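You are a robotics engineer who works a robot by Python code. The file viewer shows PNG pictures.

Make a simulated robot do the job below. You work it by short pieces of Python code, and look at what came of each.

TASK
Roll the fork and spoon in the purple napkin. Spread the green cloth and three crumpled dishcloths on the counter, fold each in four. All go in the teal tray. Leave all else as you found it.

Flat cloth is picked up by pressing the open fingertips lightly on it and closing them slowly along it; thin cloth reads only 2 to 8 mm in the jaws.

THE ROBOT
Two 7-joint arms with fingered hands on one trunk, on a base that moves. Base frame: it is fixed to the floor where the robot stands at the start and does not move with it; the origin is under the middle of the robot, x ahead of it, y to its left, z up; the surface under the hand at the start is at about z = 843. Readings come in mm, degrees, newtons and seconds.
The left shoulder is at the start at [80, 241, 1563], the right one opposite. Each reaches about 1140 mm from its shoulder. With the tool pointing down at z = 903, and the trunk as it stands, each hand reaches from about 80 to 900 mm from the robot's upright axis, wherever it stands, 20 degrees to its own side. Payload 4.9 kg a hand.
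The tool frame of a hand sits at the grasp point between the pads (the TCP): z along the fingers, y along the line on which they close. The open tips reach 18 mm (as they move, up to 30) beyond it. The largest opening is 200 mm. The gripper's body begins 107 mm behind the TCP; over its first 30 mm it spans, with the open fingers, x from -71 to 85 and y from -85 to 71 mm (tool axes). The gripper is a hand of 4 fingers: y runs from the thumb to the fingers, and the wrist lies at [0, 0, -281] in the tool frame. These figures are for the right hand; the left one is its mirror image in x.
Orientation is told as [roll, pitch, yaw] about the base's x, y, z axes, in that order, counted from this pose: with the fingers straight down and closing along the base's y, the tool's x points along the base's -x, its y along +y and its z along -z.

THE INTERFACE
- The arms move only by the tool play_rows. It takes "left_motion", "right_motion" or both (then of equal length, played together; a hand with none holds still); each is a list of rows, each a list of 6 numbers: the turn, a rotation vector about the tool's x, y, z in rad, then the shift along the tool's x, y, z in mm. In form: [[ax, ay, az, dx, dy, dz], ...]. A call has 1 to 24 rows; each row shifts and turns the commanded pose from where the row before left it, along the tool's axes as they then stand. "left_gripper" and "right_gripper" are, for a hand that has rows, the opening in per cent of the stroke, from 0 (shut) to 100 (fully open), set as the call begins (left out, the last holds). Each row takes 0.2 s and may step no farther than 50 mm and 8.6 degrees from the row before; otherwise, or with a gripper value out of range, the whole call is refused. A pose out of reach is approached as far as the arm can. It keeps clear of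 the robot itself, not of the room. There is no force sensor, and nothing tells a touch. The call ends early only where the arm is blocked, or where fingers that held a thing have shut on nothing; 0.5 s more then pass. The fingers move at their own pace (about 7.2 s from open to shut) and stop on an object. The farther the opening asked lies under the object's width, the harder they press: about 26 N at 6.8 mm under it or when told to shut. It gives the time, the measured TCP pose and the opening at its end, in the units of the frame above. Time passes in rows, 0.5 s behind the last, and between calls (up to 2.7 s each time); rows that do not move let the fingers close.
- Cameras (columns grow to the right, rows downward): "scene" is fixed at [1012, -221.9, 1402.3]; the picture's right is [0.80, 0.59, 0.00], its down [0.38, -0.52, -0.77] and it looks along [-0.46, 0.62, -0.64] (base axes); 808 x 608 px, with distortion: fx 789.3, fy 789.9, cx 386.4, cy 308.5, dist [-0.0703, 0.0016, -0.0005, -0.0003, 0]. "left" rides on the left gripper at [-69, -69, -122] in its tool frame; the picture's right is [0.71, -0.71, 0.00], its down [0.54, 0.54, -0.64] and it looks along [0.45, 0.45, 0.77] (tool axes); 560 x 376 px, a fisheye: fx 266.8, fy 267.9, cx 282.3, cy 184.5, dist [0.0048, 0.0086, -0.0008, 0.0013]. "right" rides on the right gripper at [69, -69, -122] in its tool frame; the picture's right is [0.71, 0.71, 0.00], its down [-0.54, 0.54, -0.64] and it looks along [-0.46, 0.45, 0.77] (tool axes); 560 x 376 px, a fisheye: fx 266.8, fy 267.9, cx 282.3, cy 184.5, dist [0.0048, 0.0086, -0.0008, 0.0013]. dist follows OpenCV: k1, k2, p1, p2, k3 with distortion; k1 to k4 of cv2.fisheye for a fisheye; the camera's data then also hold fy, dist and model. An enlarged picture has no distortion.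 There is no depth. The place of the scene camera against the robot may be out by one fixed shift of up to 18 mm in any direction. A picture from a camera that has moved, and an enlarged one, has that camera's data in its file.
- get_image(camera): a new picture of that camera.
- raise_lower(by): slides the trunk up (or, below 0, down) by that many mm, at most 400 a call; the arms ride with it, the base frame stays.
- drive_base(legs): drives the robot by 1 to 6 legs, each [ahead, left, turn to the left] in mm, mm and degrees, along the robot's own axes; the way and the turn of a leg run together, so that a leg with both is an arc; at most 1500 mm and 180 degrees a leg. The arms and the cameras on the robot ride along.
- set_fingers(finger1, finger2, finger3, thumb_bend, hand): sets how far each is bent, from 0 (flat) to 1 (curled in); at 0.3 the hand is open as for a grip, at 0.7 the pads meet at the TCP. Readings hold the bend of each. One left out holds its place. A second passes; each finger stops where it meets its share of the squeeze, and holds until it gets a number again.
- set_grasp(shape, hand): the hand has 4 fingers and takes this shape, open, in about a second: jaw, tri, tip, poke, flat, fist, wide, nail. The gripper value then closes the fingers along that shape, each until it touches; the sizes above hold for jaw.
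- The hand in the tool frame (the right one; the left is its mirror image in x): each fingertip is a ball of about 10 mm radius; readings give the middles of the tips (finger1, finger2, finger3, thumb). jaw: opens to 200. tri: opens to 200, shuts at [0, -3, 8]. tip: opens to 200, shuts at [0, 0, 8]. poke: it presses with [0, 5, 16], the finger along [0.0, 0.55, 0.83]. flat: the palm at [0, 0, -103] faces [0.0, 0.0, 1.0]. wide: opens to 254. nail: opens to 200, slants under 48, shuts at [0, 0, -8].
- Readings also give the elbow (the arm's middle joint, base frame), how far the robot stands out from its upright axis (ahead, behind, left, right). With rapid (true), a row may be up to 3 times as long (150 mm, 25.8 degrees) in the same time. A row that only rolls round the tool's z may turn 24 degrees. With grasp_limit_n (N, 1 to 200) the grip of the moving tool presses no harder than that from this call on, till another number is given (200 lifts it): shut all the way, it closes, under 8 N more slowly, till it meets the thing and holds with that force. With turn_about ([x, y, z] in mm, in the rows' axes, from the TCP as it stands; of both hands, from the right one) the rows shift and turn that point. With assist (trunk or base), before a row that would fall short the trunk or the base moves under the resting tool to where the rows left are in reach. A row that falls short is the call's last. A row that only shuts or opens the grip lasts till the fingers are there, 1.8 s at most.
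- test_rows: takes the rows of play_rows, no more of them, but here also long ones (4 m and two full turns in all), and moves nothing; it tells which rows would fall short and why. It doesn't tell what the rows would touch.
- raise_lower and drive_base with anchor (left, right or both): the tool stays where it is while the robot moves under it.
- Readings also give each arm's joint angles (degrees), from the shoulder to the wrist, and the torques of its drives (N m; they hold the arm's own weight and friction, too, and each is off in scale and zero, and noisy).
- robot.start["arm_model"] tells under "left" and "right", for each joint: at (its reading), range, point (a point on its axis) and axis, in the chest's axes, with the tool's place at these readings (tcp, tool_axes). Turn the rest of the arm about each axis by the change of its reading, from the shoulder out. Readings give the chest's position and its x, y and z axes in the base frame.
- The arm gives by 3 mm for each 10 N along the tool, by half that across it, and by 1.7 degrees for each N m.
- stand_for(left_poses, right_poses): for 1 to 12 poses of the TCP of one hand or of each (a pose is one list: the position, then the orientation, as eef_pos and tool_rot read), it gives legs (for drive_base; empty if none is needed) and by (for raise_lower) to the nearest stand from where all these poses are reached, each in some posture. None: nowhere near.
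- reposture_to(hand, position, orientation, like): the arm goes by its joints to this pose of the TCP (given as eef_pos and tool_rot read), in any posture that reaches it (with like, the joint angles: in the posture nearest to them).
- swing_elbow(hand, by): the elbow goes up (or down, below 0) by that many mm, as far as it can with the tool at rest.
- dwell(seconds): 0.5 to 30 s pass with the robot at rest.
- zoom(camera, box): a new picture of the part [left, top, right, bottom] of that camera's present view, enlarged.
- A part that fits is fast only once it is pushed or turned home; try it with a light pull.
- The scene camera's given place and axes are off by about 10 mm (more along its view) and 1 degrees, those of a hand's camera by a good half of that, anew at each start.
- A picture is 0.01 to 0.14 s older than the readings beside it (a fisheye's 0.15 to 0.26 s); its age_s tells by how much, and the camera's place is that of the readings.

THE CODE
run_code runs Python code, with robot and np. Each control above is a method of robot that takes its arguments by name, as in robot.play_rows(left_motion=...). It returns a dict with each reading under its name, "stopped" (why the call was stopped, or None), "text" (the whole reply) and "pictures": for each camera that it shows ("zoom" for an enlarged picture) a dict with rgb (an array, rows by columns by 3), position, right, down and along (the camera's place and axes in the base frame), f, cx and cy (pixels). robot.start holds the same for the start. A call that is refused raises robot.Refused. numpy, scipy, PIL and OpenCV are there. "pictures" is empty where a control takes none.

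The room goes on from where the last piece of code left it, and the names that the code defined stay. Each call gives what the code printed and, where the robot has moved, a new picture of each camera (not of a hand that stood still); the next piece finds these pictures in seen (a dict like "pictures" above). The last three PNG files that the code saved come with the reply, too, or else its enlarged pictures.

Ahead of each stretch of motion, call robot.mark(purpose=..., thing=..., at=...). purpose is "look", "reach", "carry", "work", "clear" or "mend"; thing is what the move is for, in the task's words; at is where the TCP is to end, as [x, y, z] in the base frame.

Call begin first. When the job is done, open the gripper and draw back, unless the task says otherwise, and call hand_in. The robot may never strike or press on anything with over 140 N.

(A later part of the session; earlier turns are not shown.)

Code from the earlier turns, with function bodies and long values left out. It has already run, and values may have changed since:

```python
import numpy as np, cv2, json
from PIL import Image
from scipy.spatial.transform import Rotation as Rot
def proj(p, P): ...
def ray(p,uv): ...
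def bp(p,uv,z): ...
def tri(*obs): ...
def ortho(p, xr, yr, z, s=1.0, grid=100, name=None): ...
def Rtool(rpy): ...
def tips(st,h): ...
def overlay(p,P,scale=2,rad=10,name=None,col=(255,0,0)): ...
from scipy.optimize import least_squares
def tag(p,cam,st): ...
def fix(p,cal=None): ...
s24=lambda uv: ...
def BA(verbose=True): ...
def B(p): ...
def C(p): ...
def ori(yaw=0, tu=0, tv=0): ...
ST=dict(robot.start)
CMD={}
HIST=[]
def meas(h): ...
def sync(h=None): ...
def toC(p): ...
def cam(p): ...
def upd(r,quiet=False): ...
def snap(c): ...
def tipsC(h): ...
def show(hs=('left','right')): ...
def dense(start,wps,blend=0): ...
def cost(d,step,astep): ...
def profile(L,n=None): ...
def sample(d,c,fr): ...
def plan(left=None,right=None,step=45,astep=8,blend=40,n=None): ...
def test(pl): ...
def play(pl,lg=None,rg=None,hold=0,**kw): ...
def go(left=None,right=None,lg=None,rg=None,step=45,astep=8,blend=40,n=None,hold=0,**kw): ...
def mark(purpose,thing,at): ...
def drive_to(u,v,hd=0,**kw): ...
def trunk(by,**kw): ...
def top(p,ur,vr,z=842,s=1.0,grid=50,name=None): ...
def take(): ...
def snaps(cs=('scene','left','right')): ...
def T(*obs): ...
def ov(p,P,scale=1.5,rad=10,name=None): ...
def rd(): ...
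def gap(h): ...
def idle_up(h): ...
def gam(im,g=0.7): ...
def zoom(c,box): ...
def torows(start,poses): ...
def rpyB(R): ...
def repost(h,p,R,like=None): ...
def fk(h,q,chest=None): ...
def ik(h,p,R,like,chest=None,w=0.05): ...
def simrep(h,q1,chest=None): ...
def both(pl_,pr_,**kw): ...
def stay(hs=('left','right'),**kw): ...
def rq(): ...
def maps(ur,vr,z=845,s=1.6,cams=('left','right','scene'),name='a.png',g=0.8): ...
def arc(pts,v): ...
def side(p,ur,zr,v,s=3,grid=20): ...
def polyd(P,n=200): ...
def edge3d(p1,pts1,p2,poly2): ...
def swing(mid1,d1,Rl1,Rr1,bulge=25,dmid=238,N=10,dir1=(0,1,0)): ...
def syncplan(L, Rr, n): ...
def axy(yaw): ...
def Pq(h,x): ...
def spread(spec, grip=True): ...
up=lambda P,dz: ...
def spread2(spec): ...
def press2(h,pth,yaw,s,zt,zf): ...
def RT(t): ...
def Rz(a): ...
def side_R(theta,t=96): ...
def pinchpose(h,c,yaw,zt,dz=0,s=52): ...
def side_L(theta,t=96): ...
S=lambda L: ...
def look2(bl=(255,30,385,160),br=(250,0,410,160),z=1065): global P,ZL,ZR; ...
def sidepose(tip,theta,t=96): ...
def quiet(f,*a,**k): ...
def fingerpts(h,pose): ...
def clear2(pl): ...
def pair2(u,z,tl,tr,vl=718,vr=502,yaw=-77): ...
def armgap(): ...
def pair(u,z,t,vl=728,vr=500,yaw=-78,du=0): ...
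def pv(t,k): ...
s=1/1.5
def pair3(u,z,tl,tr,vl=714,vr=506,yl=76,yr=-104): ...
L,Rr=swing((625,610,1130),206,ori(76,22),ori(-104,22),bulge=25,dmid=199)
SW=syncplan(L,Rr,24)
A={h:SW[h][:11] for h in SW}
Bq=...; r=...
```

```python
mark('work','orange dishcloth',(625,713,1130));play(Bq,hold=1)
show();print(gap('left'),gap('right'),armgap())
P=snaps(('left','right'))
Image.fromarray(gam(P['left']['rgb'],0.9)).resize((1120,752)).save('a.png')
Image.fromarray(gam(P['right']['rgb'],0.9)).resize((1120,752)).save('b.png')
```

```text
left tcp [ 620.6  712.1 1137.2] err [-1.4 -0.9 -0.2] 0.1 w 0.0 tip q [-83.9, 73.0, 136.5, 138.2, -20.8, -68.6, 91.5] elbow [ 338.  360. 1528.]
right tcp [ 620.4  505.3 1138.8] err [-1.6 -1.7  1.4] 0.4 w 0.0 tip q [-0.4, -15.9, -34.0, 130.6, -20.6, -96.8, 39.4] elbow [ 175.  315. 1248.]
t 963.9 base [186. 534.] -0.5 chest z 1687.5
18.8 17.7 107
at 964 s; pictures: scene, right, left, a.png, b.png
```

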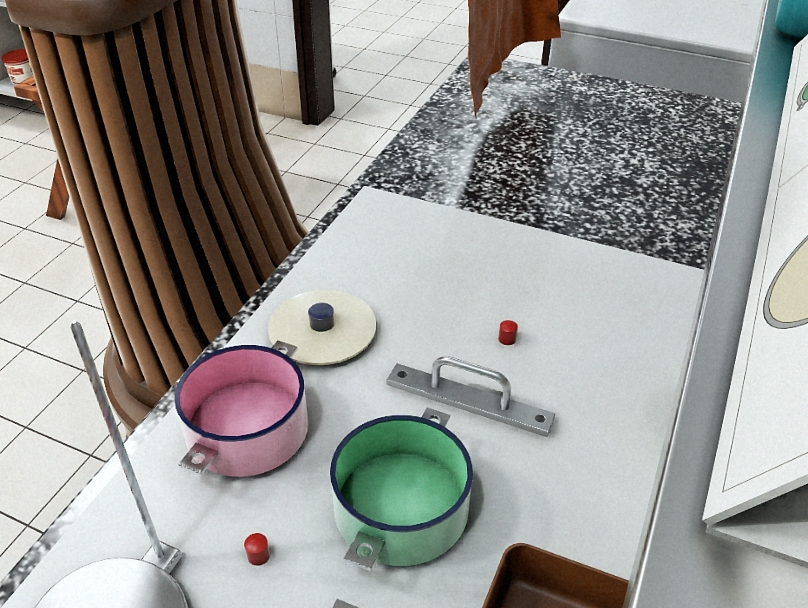

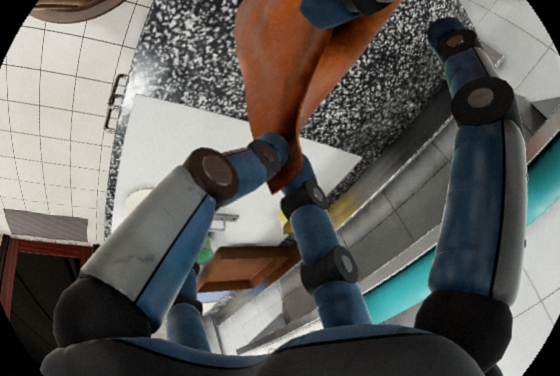

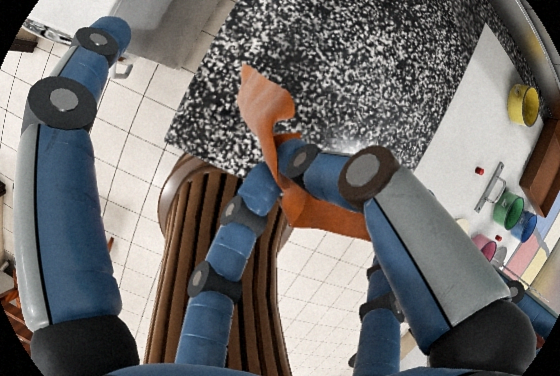

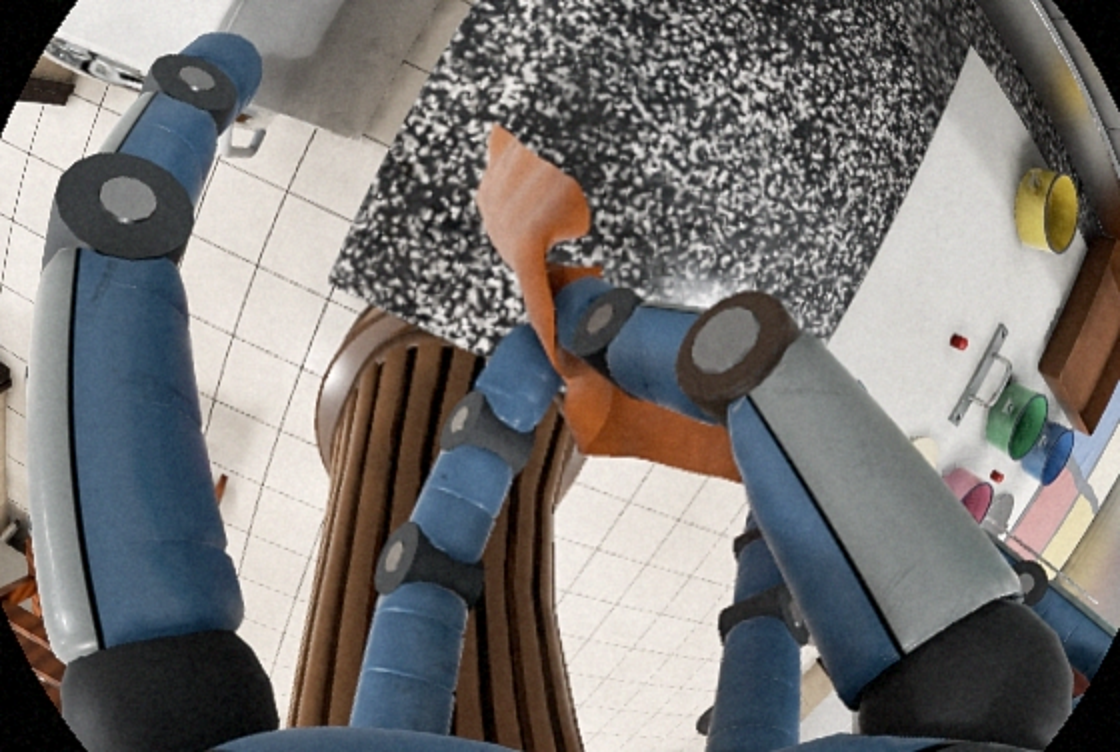

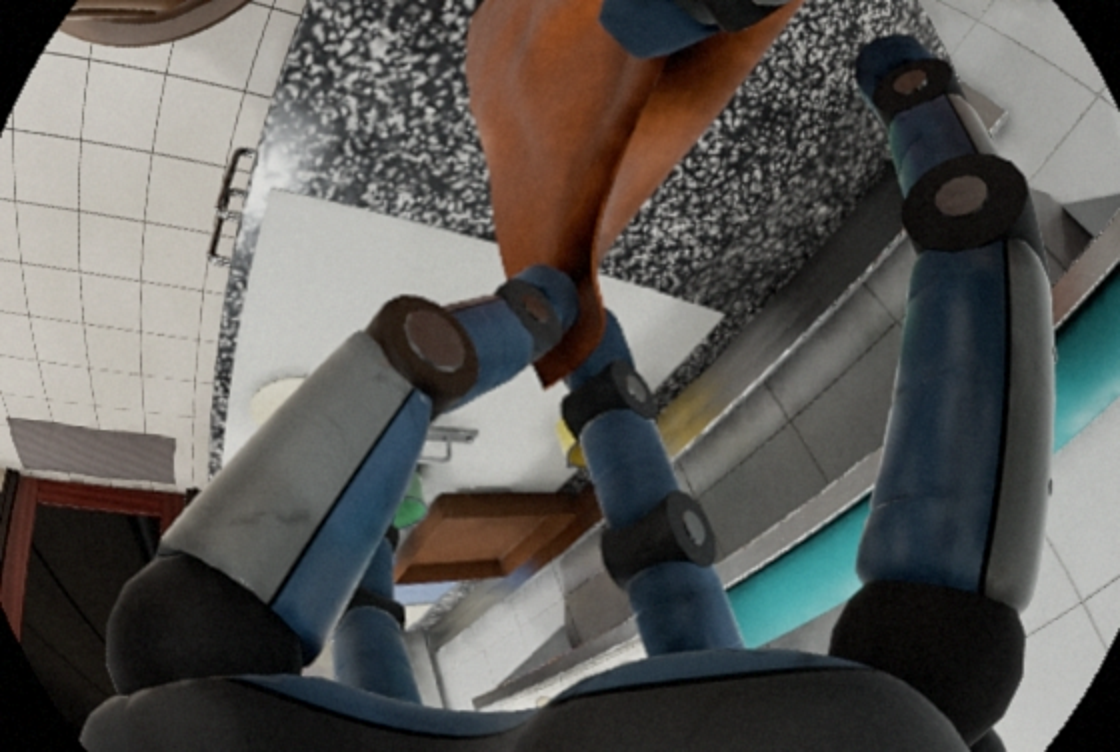

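```python
print([k for k in ST.keys()])
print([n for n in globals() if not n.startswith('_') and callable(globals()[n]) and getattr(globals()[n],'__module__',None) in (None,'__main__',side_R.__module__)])
print(HIST[-1][:1500])
```

```text
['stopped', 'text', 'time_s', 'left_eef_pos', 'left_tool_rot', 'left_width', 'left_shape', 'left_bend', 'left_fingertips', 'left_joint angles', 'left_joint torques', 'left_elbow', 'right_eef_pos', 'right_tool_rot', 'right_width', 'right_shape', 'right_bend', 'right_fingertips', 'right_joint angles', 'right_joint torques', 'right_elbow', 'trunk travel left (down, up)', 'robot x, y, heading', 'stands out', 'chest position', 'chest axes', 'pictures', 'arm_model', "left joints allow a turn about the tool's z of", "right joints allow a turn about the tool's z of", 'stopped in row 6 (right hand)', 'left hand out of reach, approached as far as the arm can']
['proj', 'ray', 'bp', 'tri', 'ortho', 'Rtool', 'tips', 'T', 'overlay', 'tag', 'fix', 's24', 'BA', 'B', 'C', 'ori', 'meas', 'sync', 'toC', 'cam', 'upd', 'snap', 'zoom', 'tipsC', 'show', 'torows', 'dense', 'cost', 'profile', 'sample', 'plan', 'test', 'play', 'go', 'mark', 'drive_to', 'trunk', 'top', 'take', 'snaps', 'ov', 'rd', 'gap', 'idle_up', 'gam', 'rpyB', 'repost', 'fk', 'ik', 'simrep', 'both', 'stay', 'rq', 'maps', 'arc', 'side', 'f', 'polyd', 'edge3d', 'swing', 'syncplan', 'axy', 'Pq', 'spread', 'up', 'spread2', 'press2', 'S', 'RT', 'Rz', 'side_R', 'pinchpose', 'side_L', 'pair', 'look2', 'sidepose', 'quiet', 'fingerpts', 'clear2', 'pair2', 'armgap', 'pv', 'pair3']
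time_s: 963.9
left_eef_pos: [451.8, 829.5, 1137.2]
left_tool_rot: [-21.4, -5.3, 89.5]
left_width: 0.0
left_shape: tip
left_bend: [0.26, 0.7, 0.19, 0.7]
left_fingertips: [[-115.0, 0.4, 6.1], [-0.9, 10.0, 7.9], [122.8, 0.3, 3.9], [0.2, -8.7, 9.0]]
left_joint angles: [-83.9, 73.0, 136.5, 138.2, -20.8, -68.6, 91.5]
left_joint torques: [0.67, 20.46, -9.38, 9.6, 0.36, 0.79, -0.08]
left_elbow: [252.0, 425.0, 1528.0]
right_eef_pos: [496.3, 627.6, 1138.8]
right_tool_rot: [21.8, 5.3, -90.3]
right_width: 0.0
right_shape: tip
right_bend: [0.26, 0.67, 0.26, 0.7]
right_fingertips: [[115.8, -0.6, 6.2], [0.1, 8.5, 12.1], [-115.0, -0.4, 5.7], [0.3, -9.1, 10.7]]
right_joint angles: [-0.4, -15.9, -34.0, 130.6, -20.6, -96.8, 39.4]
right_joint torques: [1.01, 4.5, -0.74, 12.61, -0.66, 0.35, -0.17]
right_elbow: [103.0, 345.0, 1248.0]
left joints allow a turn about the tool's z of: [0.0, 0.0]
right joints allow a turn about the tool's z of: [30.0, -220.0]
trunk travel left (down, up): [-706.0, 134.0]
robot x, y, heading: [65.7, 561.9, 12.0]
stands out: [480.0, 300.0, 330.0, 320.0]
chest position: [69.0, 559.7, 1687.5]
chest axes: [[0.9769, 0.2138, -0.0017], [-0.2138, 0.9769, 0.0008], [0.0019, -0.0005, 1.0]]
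at 964 s; pictures: none, as the robot has not moved
```

```python
def selfmotion(h,p,R,q0,chest=None,dphi=15,N=16):
    P,Rt,pts=fk(h,q0,chest);sh=pts[1];wr=pts[5]
    a=(wr-sh)/np.linalg.norm(wr-sh);e=pts[3]
    for sg in (1,-1):
        q=np.array(q0,float)
        for k in range(0,N):
            et=sh+Rot.from_rotvec(a*np.radians(sg*k*dphi)).apply(e-sh)
            def f(q):
                P,Rt,pp=fk(h,q,chest);return np.r_[P-p,300*Rot.from_matrix(R.T@Rt).as_rotvec(),0.1*(pp[3]-et)]
            o=least_squares(f,q);q=o.x;pp=fk(h,q,chest)[2]
            print(sg*k*dphi,q.round(),pp[3].round(),round(np.linalg.norm(o.fun[:6]),1))
        print()
q0=ST['left_joint angles'];print(fk('left',q0)[2].round())
selfmotion('left',*CMD['left'],q0,dphi=20,N=11)
```

```text
[[ 263.  771. 1798.]
 [ 263.  771. 1688.]
 [ 277.  644. 1649.]
 [ 335.  358. 1528.]
 [ 407.  459. 1467.]
 [ 511.  711. 1399.]
 [ 537.  711. 1334.]]
0 [-83.  72. 136. 138. -22. -69.  92.] [ 339.  360. 1525.] 0.1
20 [-97.  60. 133. 138. -22. -76. 111.] [ 248.  399. 1437.] 0.1
40 [-112.   46.  133.  138.  -19.  -83.  129.] [ 176.  479. 1359.] 0.1
60 [-132.   34.  140.  138.  -15.  -88.  147.] [ 133.  589. 1299.] 0.1
80 [-164.   24.  159.  138.   -9.  -92.  166.] [ 124.  717. 1265.] 0.1
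100 [-209.   23.  192.  138.   -2.  -94.  185.] [ 149.  847. 1261.] 0.1
120 [-246.   31.  216.  138.    5.  -94.  204.] [ 206.  964. 1287.] 0.1
140 [-269.   43.  226.  138.   11.  -91.  223.] [ 288. 1054. 1340.] 0.0
160 [-285.   56.  228.  138.   17.  -86.  241.] [ 386. 1106. 1415.] 0.0
180 [-299.   69.  225.  138.   20.  -80.  260.] [ 487. 1113. 1502.] 0.0
200 [-313.   81.  220.  138.   22.  -73.  278.] [ 580. 1075. 1591.] 0.0

0 [-83.  72. 136. 138. -22. -69.  92.] [ 339.  360. 1525.] 0.1
-20 [-70.  84. 142. 138. -19. -62.  72.] [ 440.  366. 1611.] 0.1
-40 [-55.  94. 150. 138. -14. -57.  51.] [ 538.  416. 1686.] 0.0
-60 [-38. 102. 162. 138.  -6. -53.  28.] [ 621.  505. 1741.] 0.0
-80 [-20. 105. 175. 138.   3. -53.   4.] [ 679.  622. 1768.] 0.0
-100 [ -1. 105. 189. 138.  11. -55. -20.] [ 706.  753. 1765.] 0.0
-120 [ 17. 100. 201. 138.  17. -60. -42.] [ 696.  883. 1731.] 0.0
-140 [ 33.  92. 212. 138.  21. -66. -63.] [ 653.  994. 1670.] 0.1
-160 [ 47.  81. 220. 138.  22. -73. -82.] [ 580. 1075. 1591.] 0.0
-180 [  61.   69.  225.  138.   20.  -80. -100.] [ 487. 1113. 1502.] 0.0
-200 [  75.   56.  228.  138.   17.  -86. -119.] [ 386. 1106. 1415.] 0.0
at 964 s; pictures: none, as the robot has not moved
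```

```python
for tl0,yl in ((0,76),(-5,76),(5,70),(0,66)):
    path=[pair3(u,z,tl,tr,yl=yl,yr=-104) for u,z,tl,tr in ((500,1122,tl0,17),(494,1072,tl0,14),(600,1008,tl0,10),(700,945,0,5),(785,893,-2,0),(822,873,-5,-5))]
    pl=plan(left=[p[0] for p in path],right=[p[1] for p in path],step=30,blend=25)
    r=quiet(test,pl);print(tl0,yl,len(pl['left']),r['text'][:330].replace('\n',' | '));print(clear2(pl).min())
Image.fromarray(gam(np.hstack([top(P['left'],(520,760),(460,820),z,2.2,grid=20) for z in (1125,870)]),0.9)).save('a.png')
```

```text
0 76 20 left hand would fall short: row 5 (row 5: the arm would meet the other arm; short by 16.0 mm and 2.0 degrees; another posture of the arm reaches the last pose; with assist the robot looks for a place from which the rows are in reach) | right hand would fall short: row 1, 2, 3, 4, 5 (row 1: the arm would meet the other arm; short b
33.0
-5 76 20 left hand would fall short: row 4 (row 4: the arm would meet the other arm; short by 20.0 mm and 5.0 degrees; another posture of the arm reaches the last pose; with assist the robot looks for a place from which the rows are in reach) | right hand would fall short: row 1, 2, 3 (row 1: the arm would meet the other arm; short by 12.0
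28.0
5 70 20 left hand would fall short: row 1 (row 1: the arm would meet the other arm; short by 8.0 mm and 1.0 degrees; another posture of the arm reaches the last pose; with assist the robot looks for a place from which the rows are in reach) | right hand would fall short: row 1 (row 1: the arm would meet the other arm; short by 8.0 mm and 
48.0
0 66 20 left hand would fall short: row 5 (row 5: the arm would meet the other arm; short by 18.0 mm and 3.0 degrees; another posture of the arm reaches the last pose; with assist the robot looks for a place from which the rows are in reach) | right hand would fall short: row 1, 2, 3, 4 (row 1: the arm would meet the other arm; short by 1
50.0
at 966 s; pictures: scene, a.png
```

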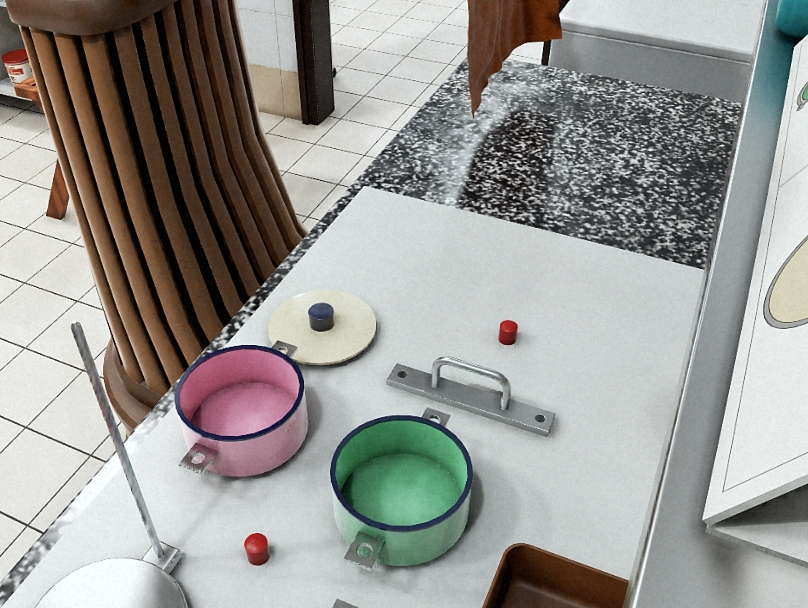

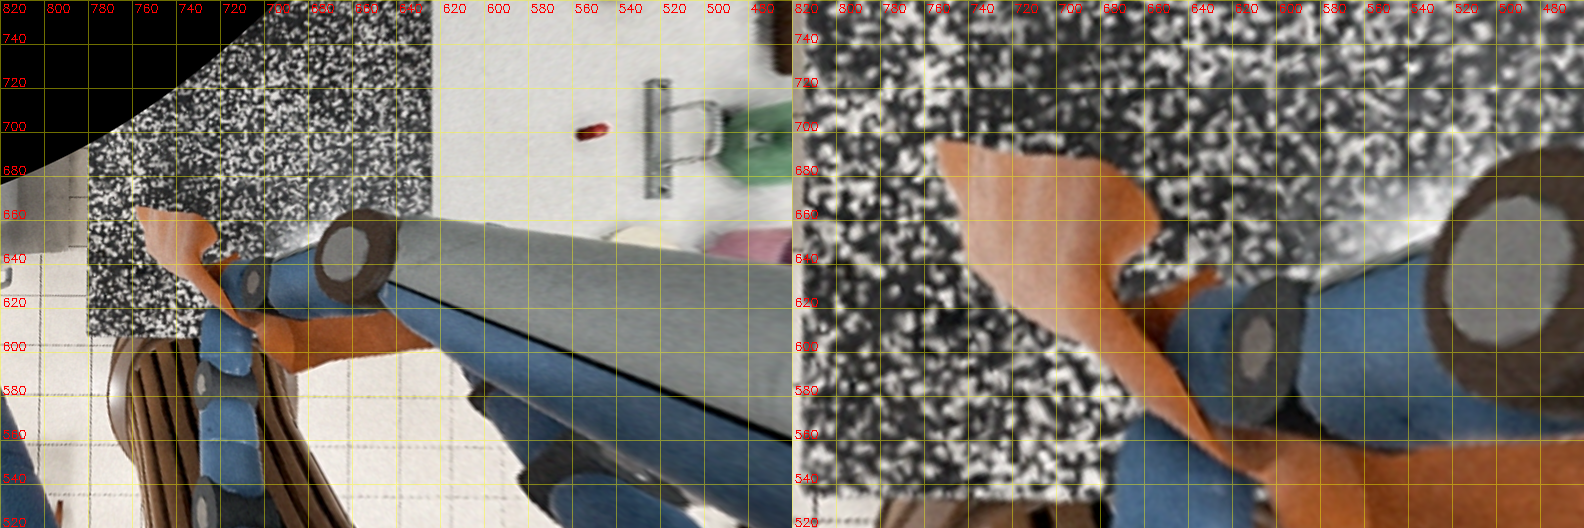

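```python
Z1=zoom('left',(220,50,400,260));Z2=zoom('right',(200,0,420,210));Z3=zoom('scene',(440,0,600,140))
Image.fromarray(gam(Z1['rgb'],0.9)).resize((840,840)).save('a.png');Image.fromarray(gam(Z2['rgb'],0.7)).resize((840,840)).save('b.png');Image.fromarray(gam(Z3['rgb'],0.7)).resize((840,840)).save('c.png')
print(Z1['rgb'].shape,Z2['rgb'].shape,Z3['rgb'].shape)
```

```text
(560, 560, 3) (560, 560, 3) (609, 808, 3)
at 966 s; pictures: a.png, b.png, c.png
```

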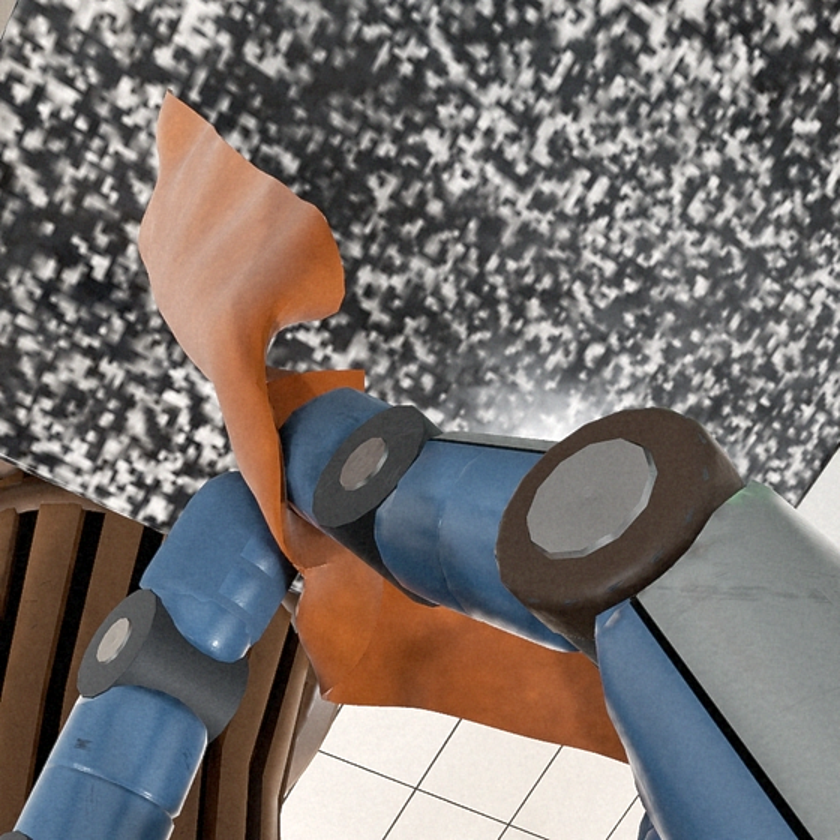

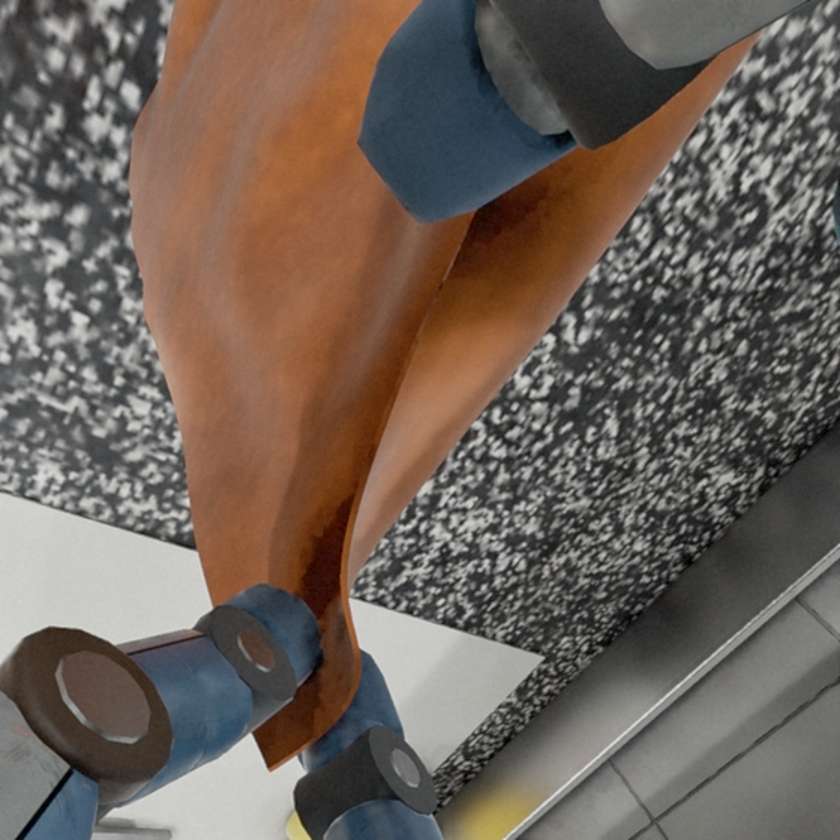

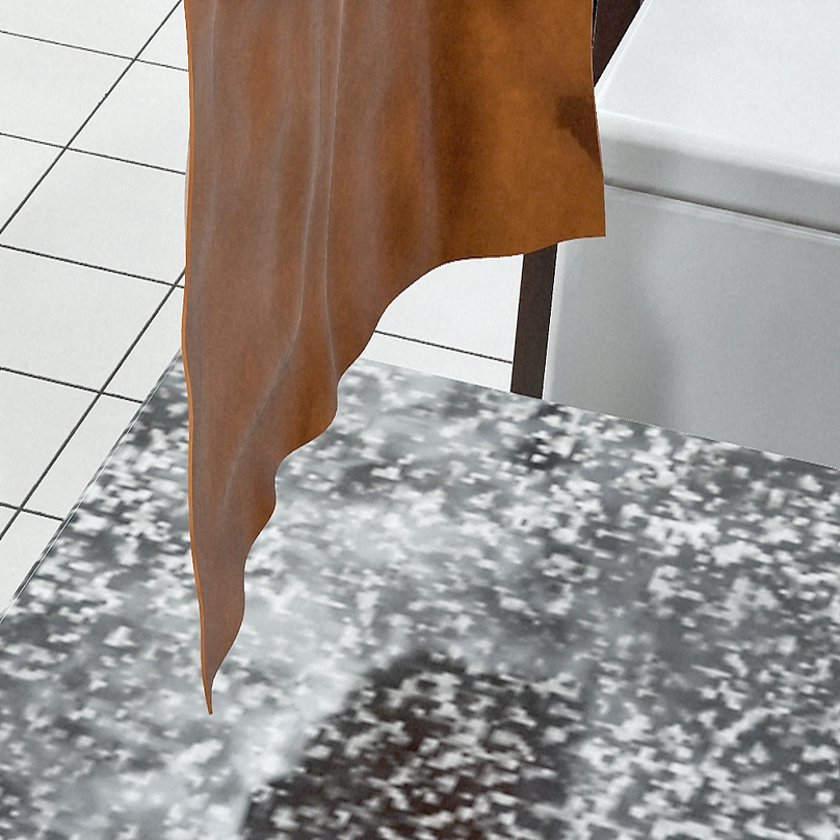

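```python
print(T((Z1,(167*s,91*s)),(Z3,(606*808/840,236*609/840))))
print(T((Z1,(345*s,280*s)),(Z3,(450*808/840,262*609/840))))
Image.fromarray(gam(np.hstack([top(P[c],(-700,500),(0,1100),0,0.6,grid=100) for c in ('left','right')]),0.9)).save('a.png')
```

```text
(array([692.2, 755. , 916.7]), array([2.5, 2.5]))
(array([663.1, 672.6, 936.1]), array([1.8, 1.8]))
at 966 s; pictures: a.png
```

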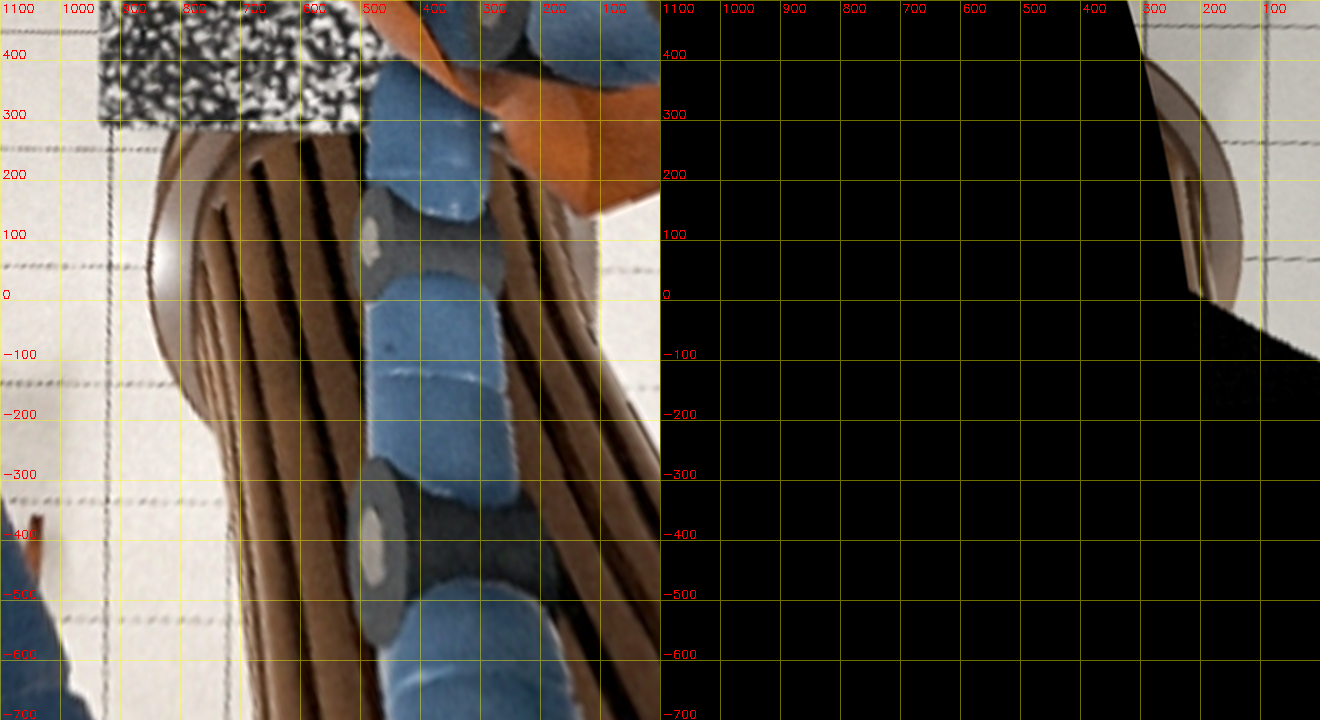

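```python
for tl,tr,yl,yr in ((20,20,76,-104),(18,18,80,-108),(16,20,80,-108),(20,16,80,-108)):
    f_=lambda u,z,k,vl=715,vr=504:pair3(u,z,tl*k,tr*k,vl=vl,vr=vr,yl=yl,yr=yr)
    path=[f_(628,1040,1),f_(665,985,0.8),f_(720,952,0.4),f_(785,895,0),f_(822,873,-0.25)]
    pl=plan(left=[p[0] for p in path],right=[p[1] for p in path],step=30,blend=25)
    r=quiet(test,pl);print(tl,tr,yl,len(pl['left']),r['text'][:430].replace('\n',' | '));print(clear2(pl).min())
```

```text
20 20 76 13 every row is in reach | left fingertips at the last pose, as now bent (base frame): [[653.0, 991.0, 865.0], [639.0, 878.0, 866.0], [646.0, 754.0, 872.0], [658.0, 876.0, 864.0]] | right fingertips at the last pose, as now bent (base frame): [[697.0, 785.0, 867.0], [701.0, 669.0, 863.0], [690.0, 554.0, 872.0], [684.0, 669.0, 865.0]]
49.0
18 18 80 13 every row is in reach | left fingertips at the last pose, as now bent (base frame): [[645.0, 991.0, 866.0], [640.0, 877.0, 866.0], [655.0, 754.0, 871.0], [658.0, 877.0, 864.0]] | right fingertips at the last pose, as now bent (base frame): [[705.0, 784.0, 867.0], [701.0, 668.0, 863.0], [683.0, 555.0, 872.0], [684.0, 670.0, 865.0]]
49.0
16 20 80 13 every row is in reach | left fingertips at the last pose, as now bent (base frame): [[645.0, 991.0, 866.0], [640.0, 877.0, 866.0], [655.0, 754.0, 871.0], [659.0, 877.0, 864.0]] | right fingertips at the last pose, as now bent (base frame): [[705.0, 785.0, 867.0], [701.0, 668.0, 863.0], [682.0, 555.0, 873.0], [684.0, 670.0, 865.0]]
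46.0
20 16 80 13 every row is in reach | left fingertips at the last pose, as now bent (base frame): [[645.0, 991.0, 866.0], [640.0, 877.0, 866.0], [655.0, 754.0, 871.0], [658.0, 877.0, 864.0]] | right fingertips at the last pose, as now bent (base frame): [[705.0, 785.0, 867.0], [701.0, 668.0, 863.0], [682.0, 555.0, 872.0], [684.0, 670.0, 865.0]]
48.0
at 966 s; pictures: scene
```

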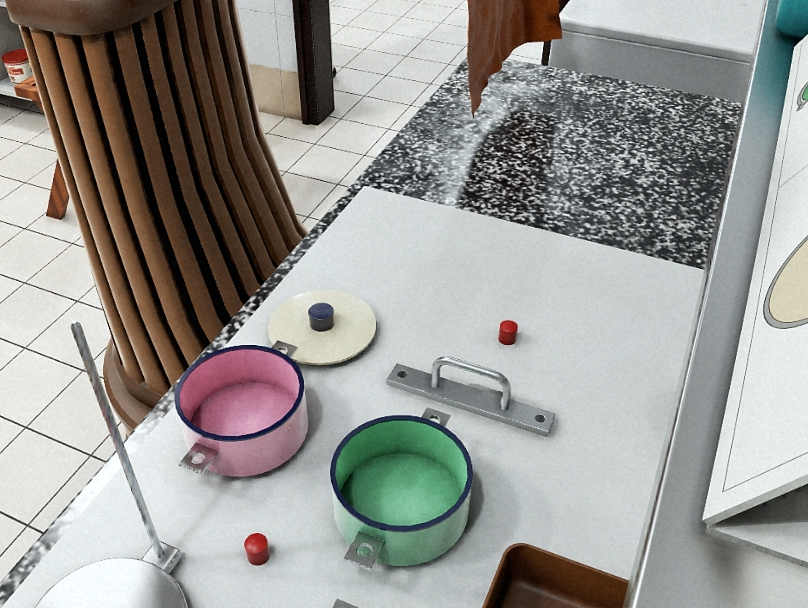

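```python
mark('work','orange dishcloth',(447,713,1137))
drive_to(11,534);show()
dv0=(CMD['left'][0][1]+CMD['right'][0][1])/2-609.5;print(dv0)
f_=lambda u,z,t,vl=715,vr=504:pair3(u,z,t,t,vl=vl+dv0,vr=vr+dv0,yl=80,yr=-108)
path=[f_(453,1040,18),f_(490,985,14.5),f_(545,952,7)]
pl=plan(left=[p[0] for p in path],right=[p[1] for p in path],step=28,blend=25)
r=quiet(test,pl);print(r['text'][:200],clear2(pl).min())
if 'short' not in r['text']:
    mark('work','orange dishcloth',(545,715,952));play(pl)
    show();print(gap('left'),gap('right'),armgap())
```

```text
left tcp [ 450.2  713.9 1135.6] err [0. 0. 0.] 0.0 w 0.0 tip q [-83.8, 73.0, 136.4, 138.1, -20.9, -68.6, 91.5] elbow [ 167.  359. 1528.]
right tcp [ 451.7  506.7 1137.1] err [0. 0. 0.] 0.0 w 0.0 tip q [-0.3, -15.8, -34.0, 130.5, -20.5, -96.9, 39.4] elbow [   5.  313. 1248.]
t 967.6 base [ 11. 530.] -0.1 chest z 1687.3
0.8165991022914341
every row is in reach
left fingertips at the last pose, as now bent (base frame): [[372.0, 933.0, 950.0], [368.0, 819.0, 945.0], [383.0, 695.0, 947.0], [387.0, 818.0, 946.0]]
right fingertips at the l 49.0
left tcp [544.7 716.8 953.7] err [-2.3  0.3  1.3] 0.2 w 0.0 tip q [-61.8, 64.5, 132.0, 99.8, -44.1, -55.2, 106.4] elbow [ 305.  443. 1471.]
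right tcp [540.8 506.3 953.7] err [-3.7  0.6  1.4] 0.2 w 0.0 tip q [4.2, 1.1, -32.4, 93.7, -3.0, -88.5, 46.4] elbow [ 138.  310. 1242.]
t 970.3 base [ 11. 530.] -0.1 chest z 1688.4
18.8 17.7 158
at 970 s; pictures: scene, right, left
```

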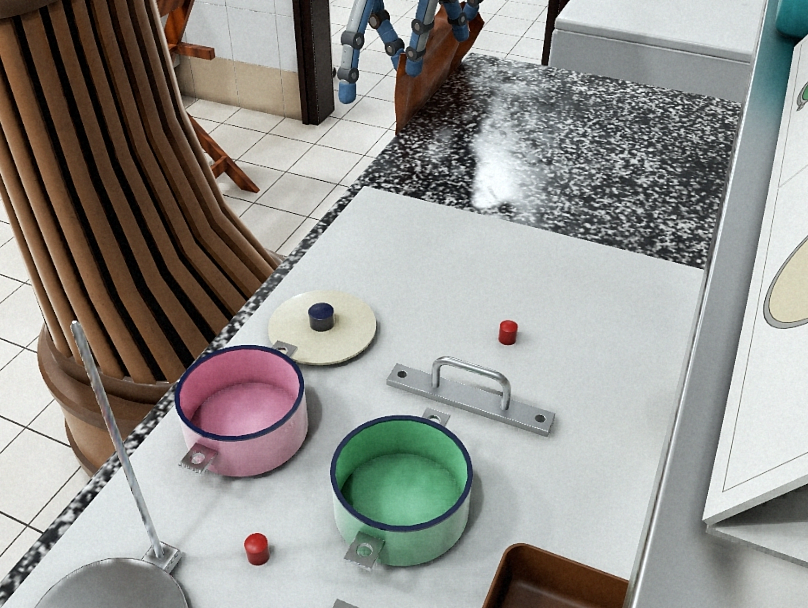

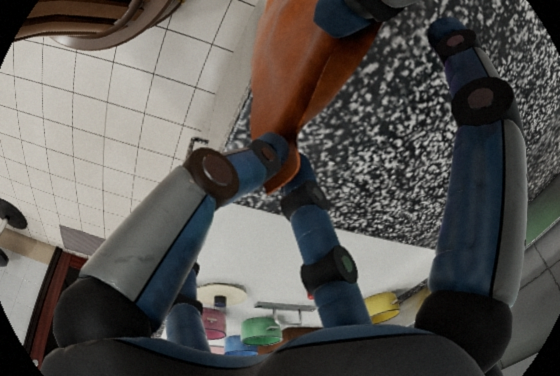

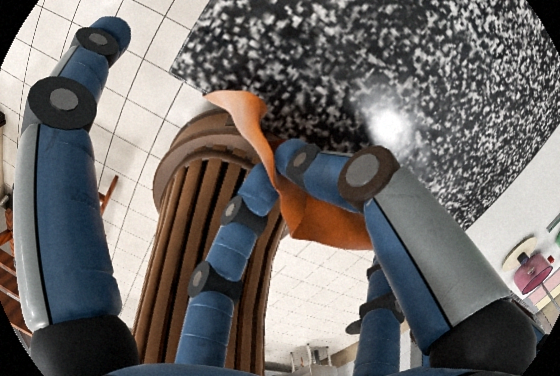

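```python
mark('work','orange dishcloth',(720,716,953))
drive_to(186,534);show()
dv0=(CMD['left'][0][1]+CMD['right'][0][1])/2-609.5;print(dv0)
path=[f_(782,897,0),f_(815,878,-4)]
pl=plan(left=[p[0] for p in path],right=[p[1] for p in path],step=22,blend=25)
r=quiet(test,pl);print(r['text'][:200],clear2(pl).min())
if 'short' not in r['text']:
    mark('work','orange dishcloth',(815,715,878));play(pl)
    show();print(gap('left'),gap('right'),armgap())
    P=maps((500,900),(420,820),843,1.6)
```

```text
left tcp [722.3 721.9 953.1] err [0. 0. 0.] 0.0 w 0.0 tip q [-61.7, 64.5, 131.9, 99.7, -44.2, -55.1, 106.5] elbow [ 481.  448. 1471.]
right tcp [718.4 511.5 952.8] err [0. 0. 0.] 0.0 w 0.0 tip q [4.2, 1.2, -32.4, 93.6, -2.8, -88.4, 46.4] elbow [ 315.  314. 1242.]
t 972.8 base [188. 535.] 0.6 chest z 1688.3
7.20508137497859
every row is in reach
left fingertips at the last pose, as now bent (base frame): [[636.0, 997.0, 872.0], [631.0, 883.0, 872.0], [646.0, 760.0, 876.0], [649.0, 883.0, 869.0]]
right fingertips at the l 47.0
left tcp [816.3 722.9 879.3] err [-0.7 -0.1  0.9] 0.2 w 0.0 tip q [-42.3, 57.9, 121.1, 63.9, -71.2, -54.2, 132.6] elbow [ 563.  558. 1433.]
right tcp [813.9 512.5 879.5] err [-0.6  0.5  1.2] 0.3 w 0.0 tip q [-2.9, 23.6, -30.7, 56.3, 14.1, -80.3, 46.9] elbow [ 481.  329. 1293.]
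t 974.7 base [188. 535.] 0.6 chest z 1688.4
18.8 17.7 194
at 975 s; pictures: scene, right, left, a.png
```

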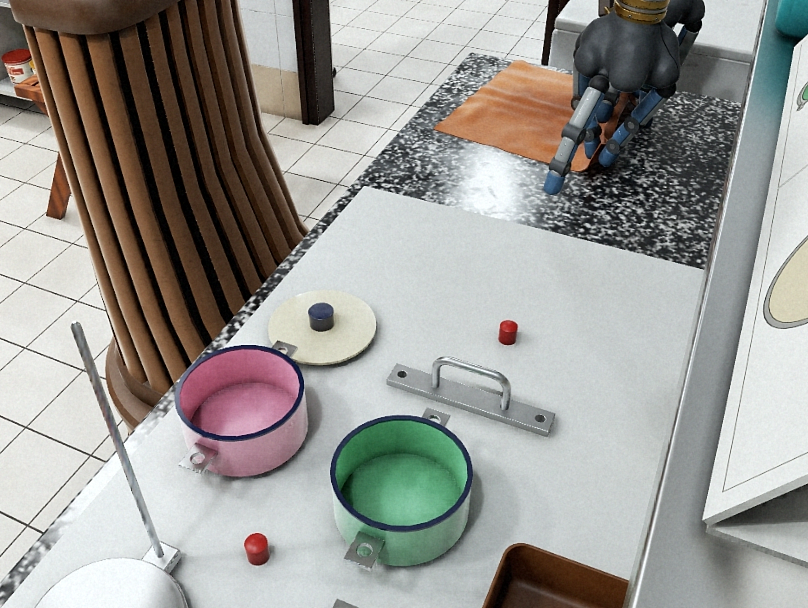

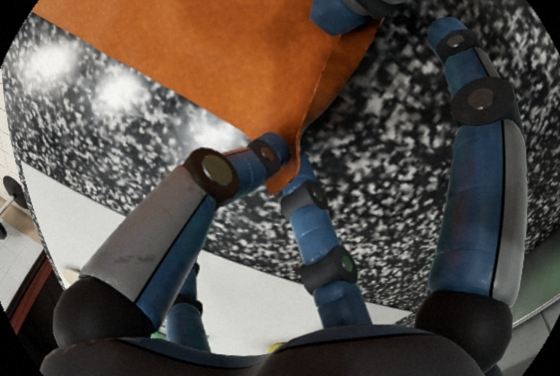

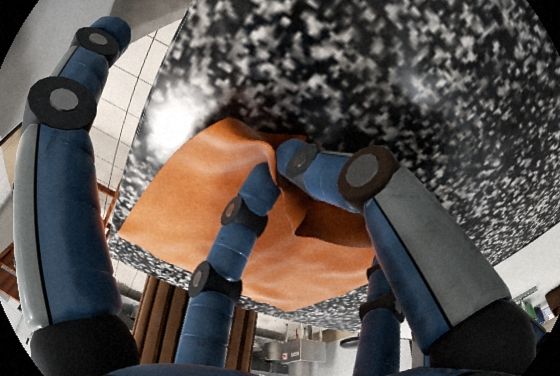

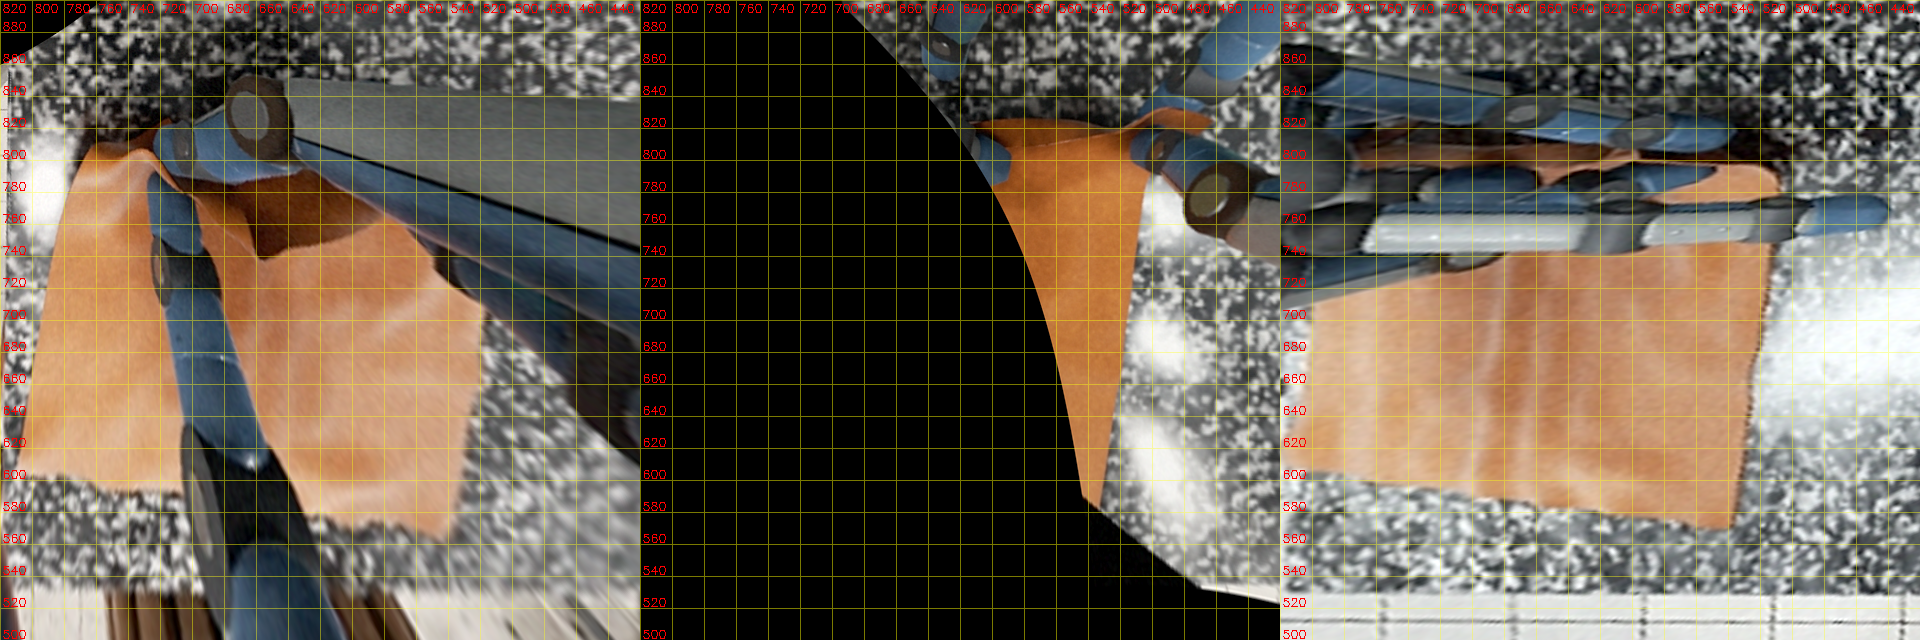

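```python
Z1=zoom('left',(190,80,400,290))
Image.fromarray(gam(Z1['rgb'],0.7)).resize((840,840)).save('a.png');print(tipsC('left').round(),tipsC('right').round())
```

```text
[[836. 836. 872.]
 [806. 725. 872.]
 [794. 602. 877.]
 [824. 721. 870.]] [[849. 623. 871.]
 [821. 510. 867.]
 [777. 403. 876.]
 [805. 516. 869.]]
at 975 s; pictures: a.png
```

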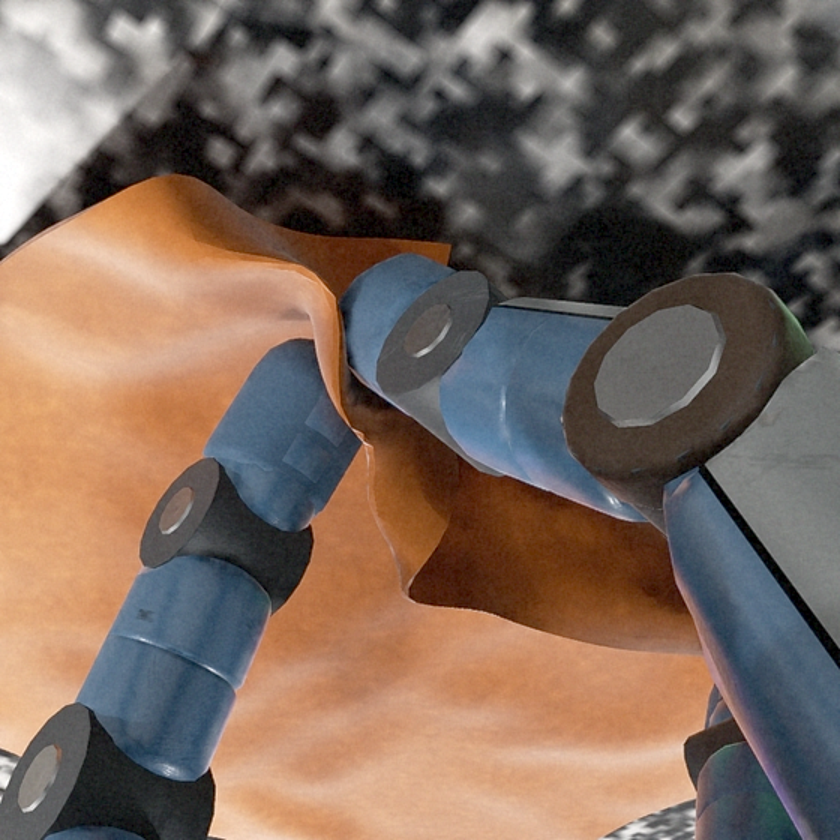

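```python
pL,RL=CMD['left'];pR,RR_=CMD['right']
mark('work','orange dishcloth',pL+np.array([6,0,9]))
go(left=[(pL+np.array([6,0,9]),ori(80,8))],right=[(pR+np.array([6,-1,-5]),ori(-108,-7))],n=3)
mark('clear','orange dishcloth',pL+np.array([30,8,30]))
pL,RL=CMD['left'];pR,RR_=CMD['right']
go(left=[(pL+np.array([8,3,0]),RL),(pL+np.array([26,10,2]),RL)],right=[(pR+np.array([4,-1,0]),RR_),(pR+np.array([14,-3,0]),RR_)],lg=14,rg=12,n=6)
show()
P=maps((500,900),(420,820),843,1.6)
Z1=zoom('left',(190,80,400,290))
Image.fromarray(gam(Z1['rgb'],0.7)).resize((840,840)).save('b.png')
```

```text
left tcp [848.6 733.9 890. ] err [-0.4  1.   0.6] 0.4 w 28.2 tip q [-45.1, 59.0, 123.6, 70.9, -57.5, -46.4, 120.3] elbow [ 555.  540. 1439.]
right tcp [833.9 508.2 874. ] err [-0.6  0.2  0.7] 0.2 w 25.5 tip q [-5.6, 29.7, -29.5, 45.5, 17.8, -78.4, 44.7] elbow [ 519.  342. 1318.]
t 977.4 base [188. 535.] 0.6 chest z 1689.0
at 977 s; pictures: scene, right, left, a.png, b.png
```

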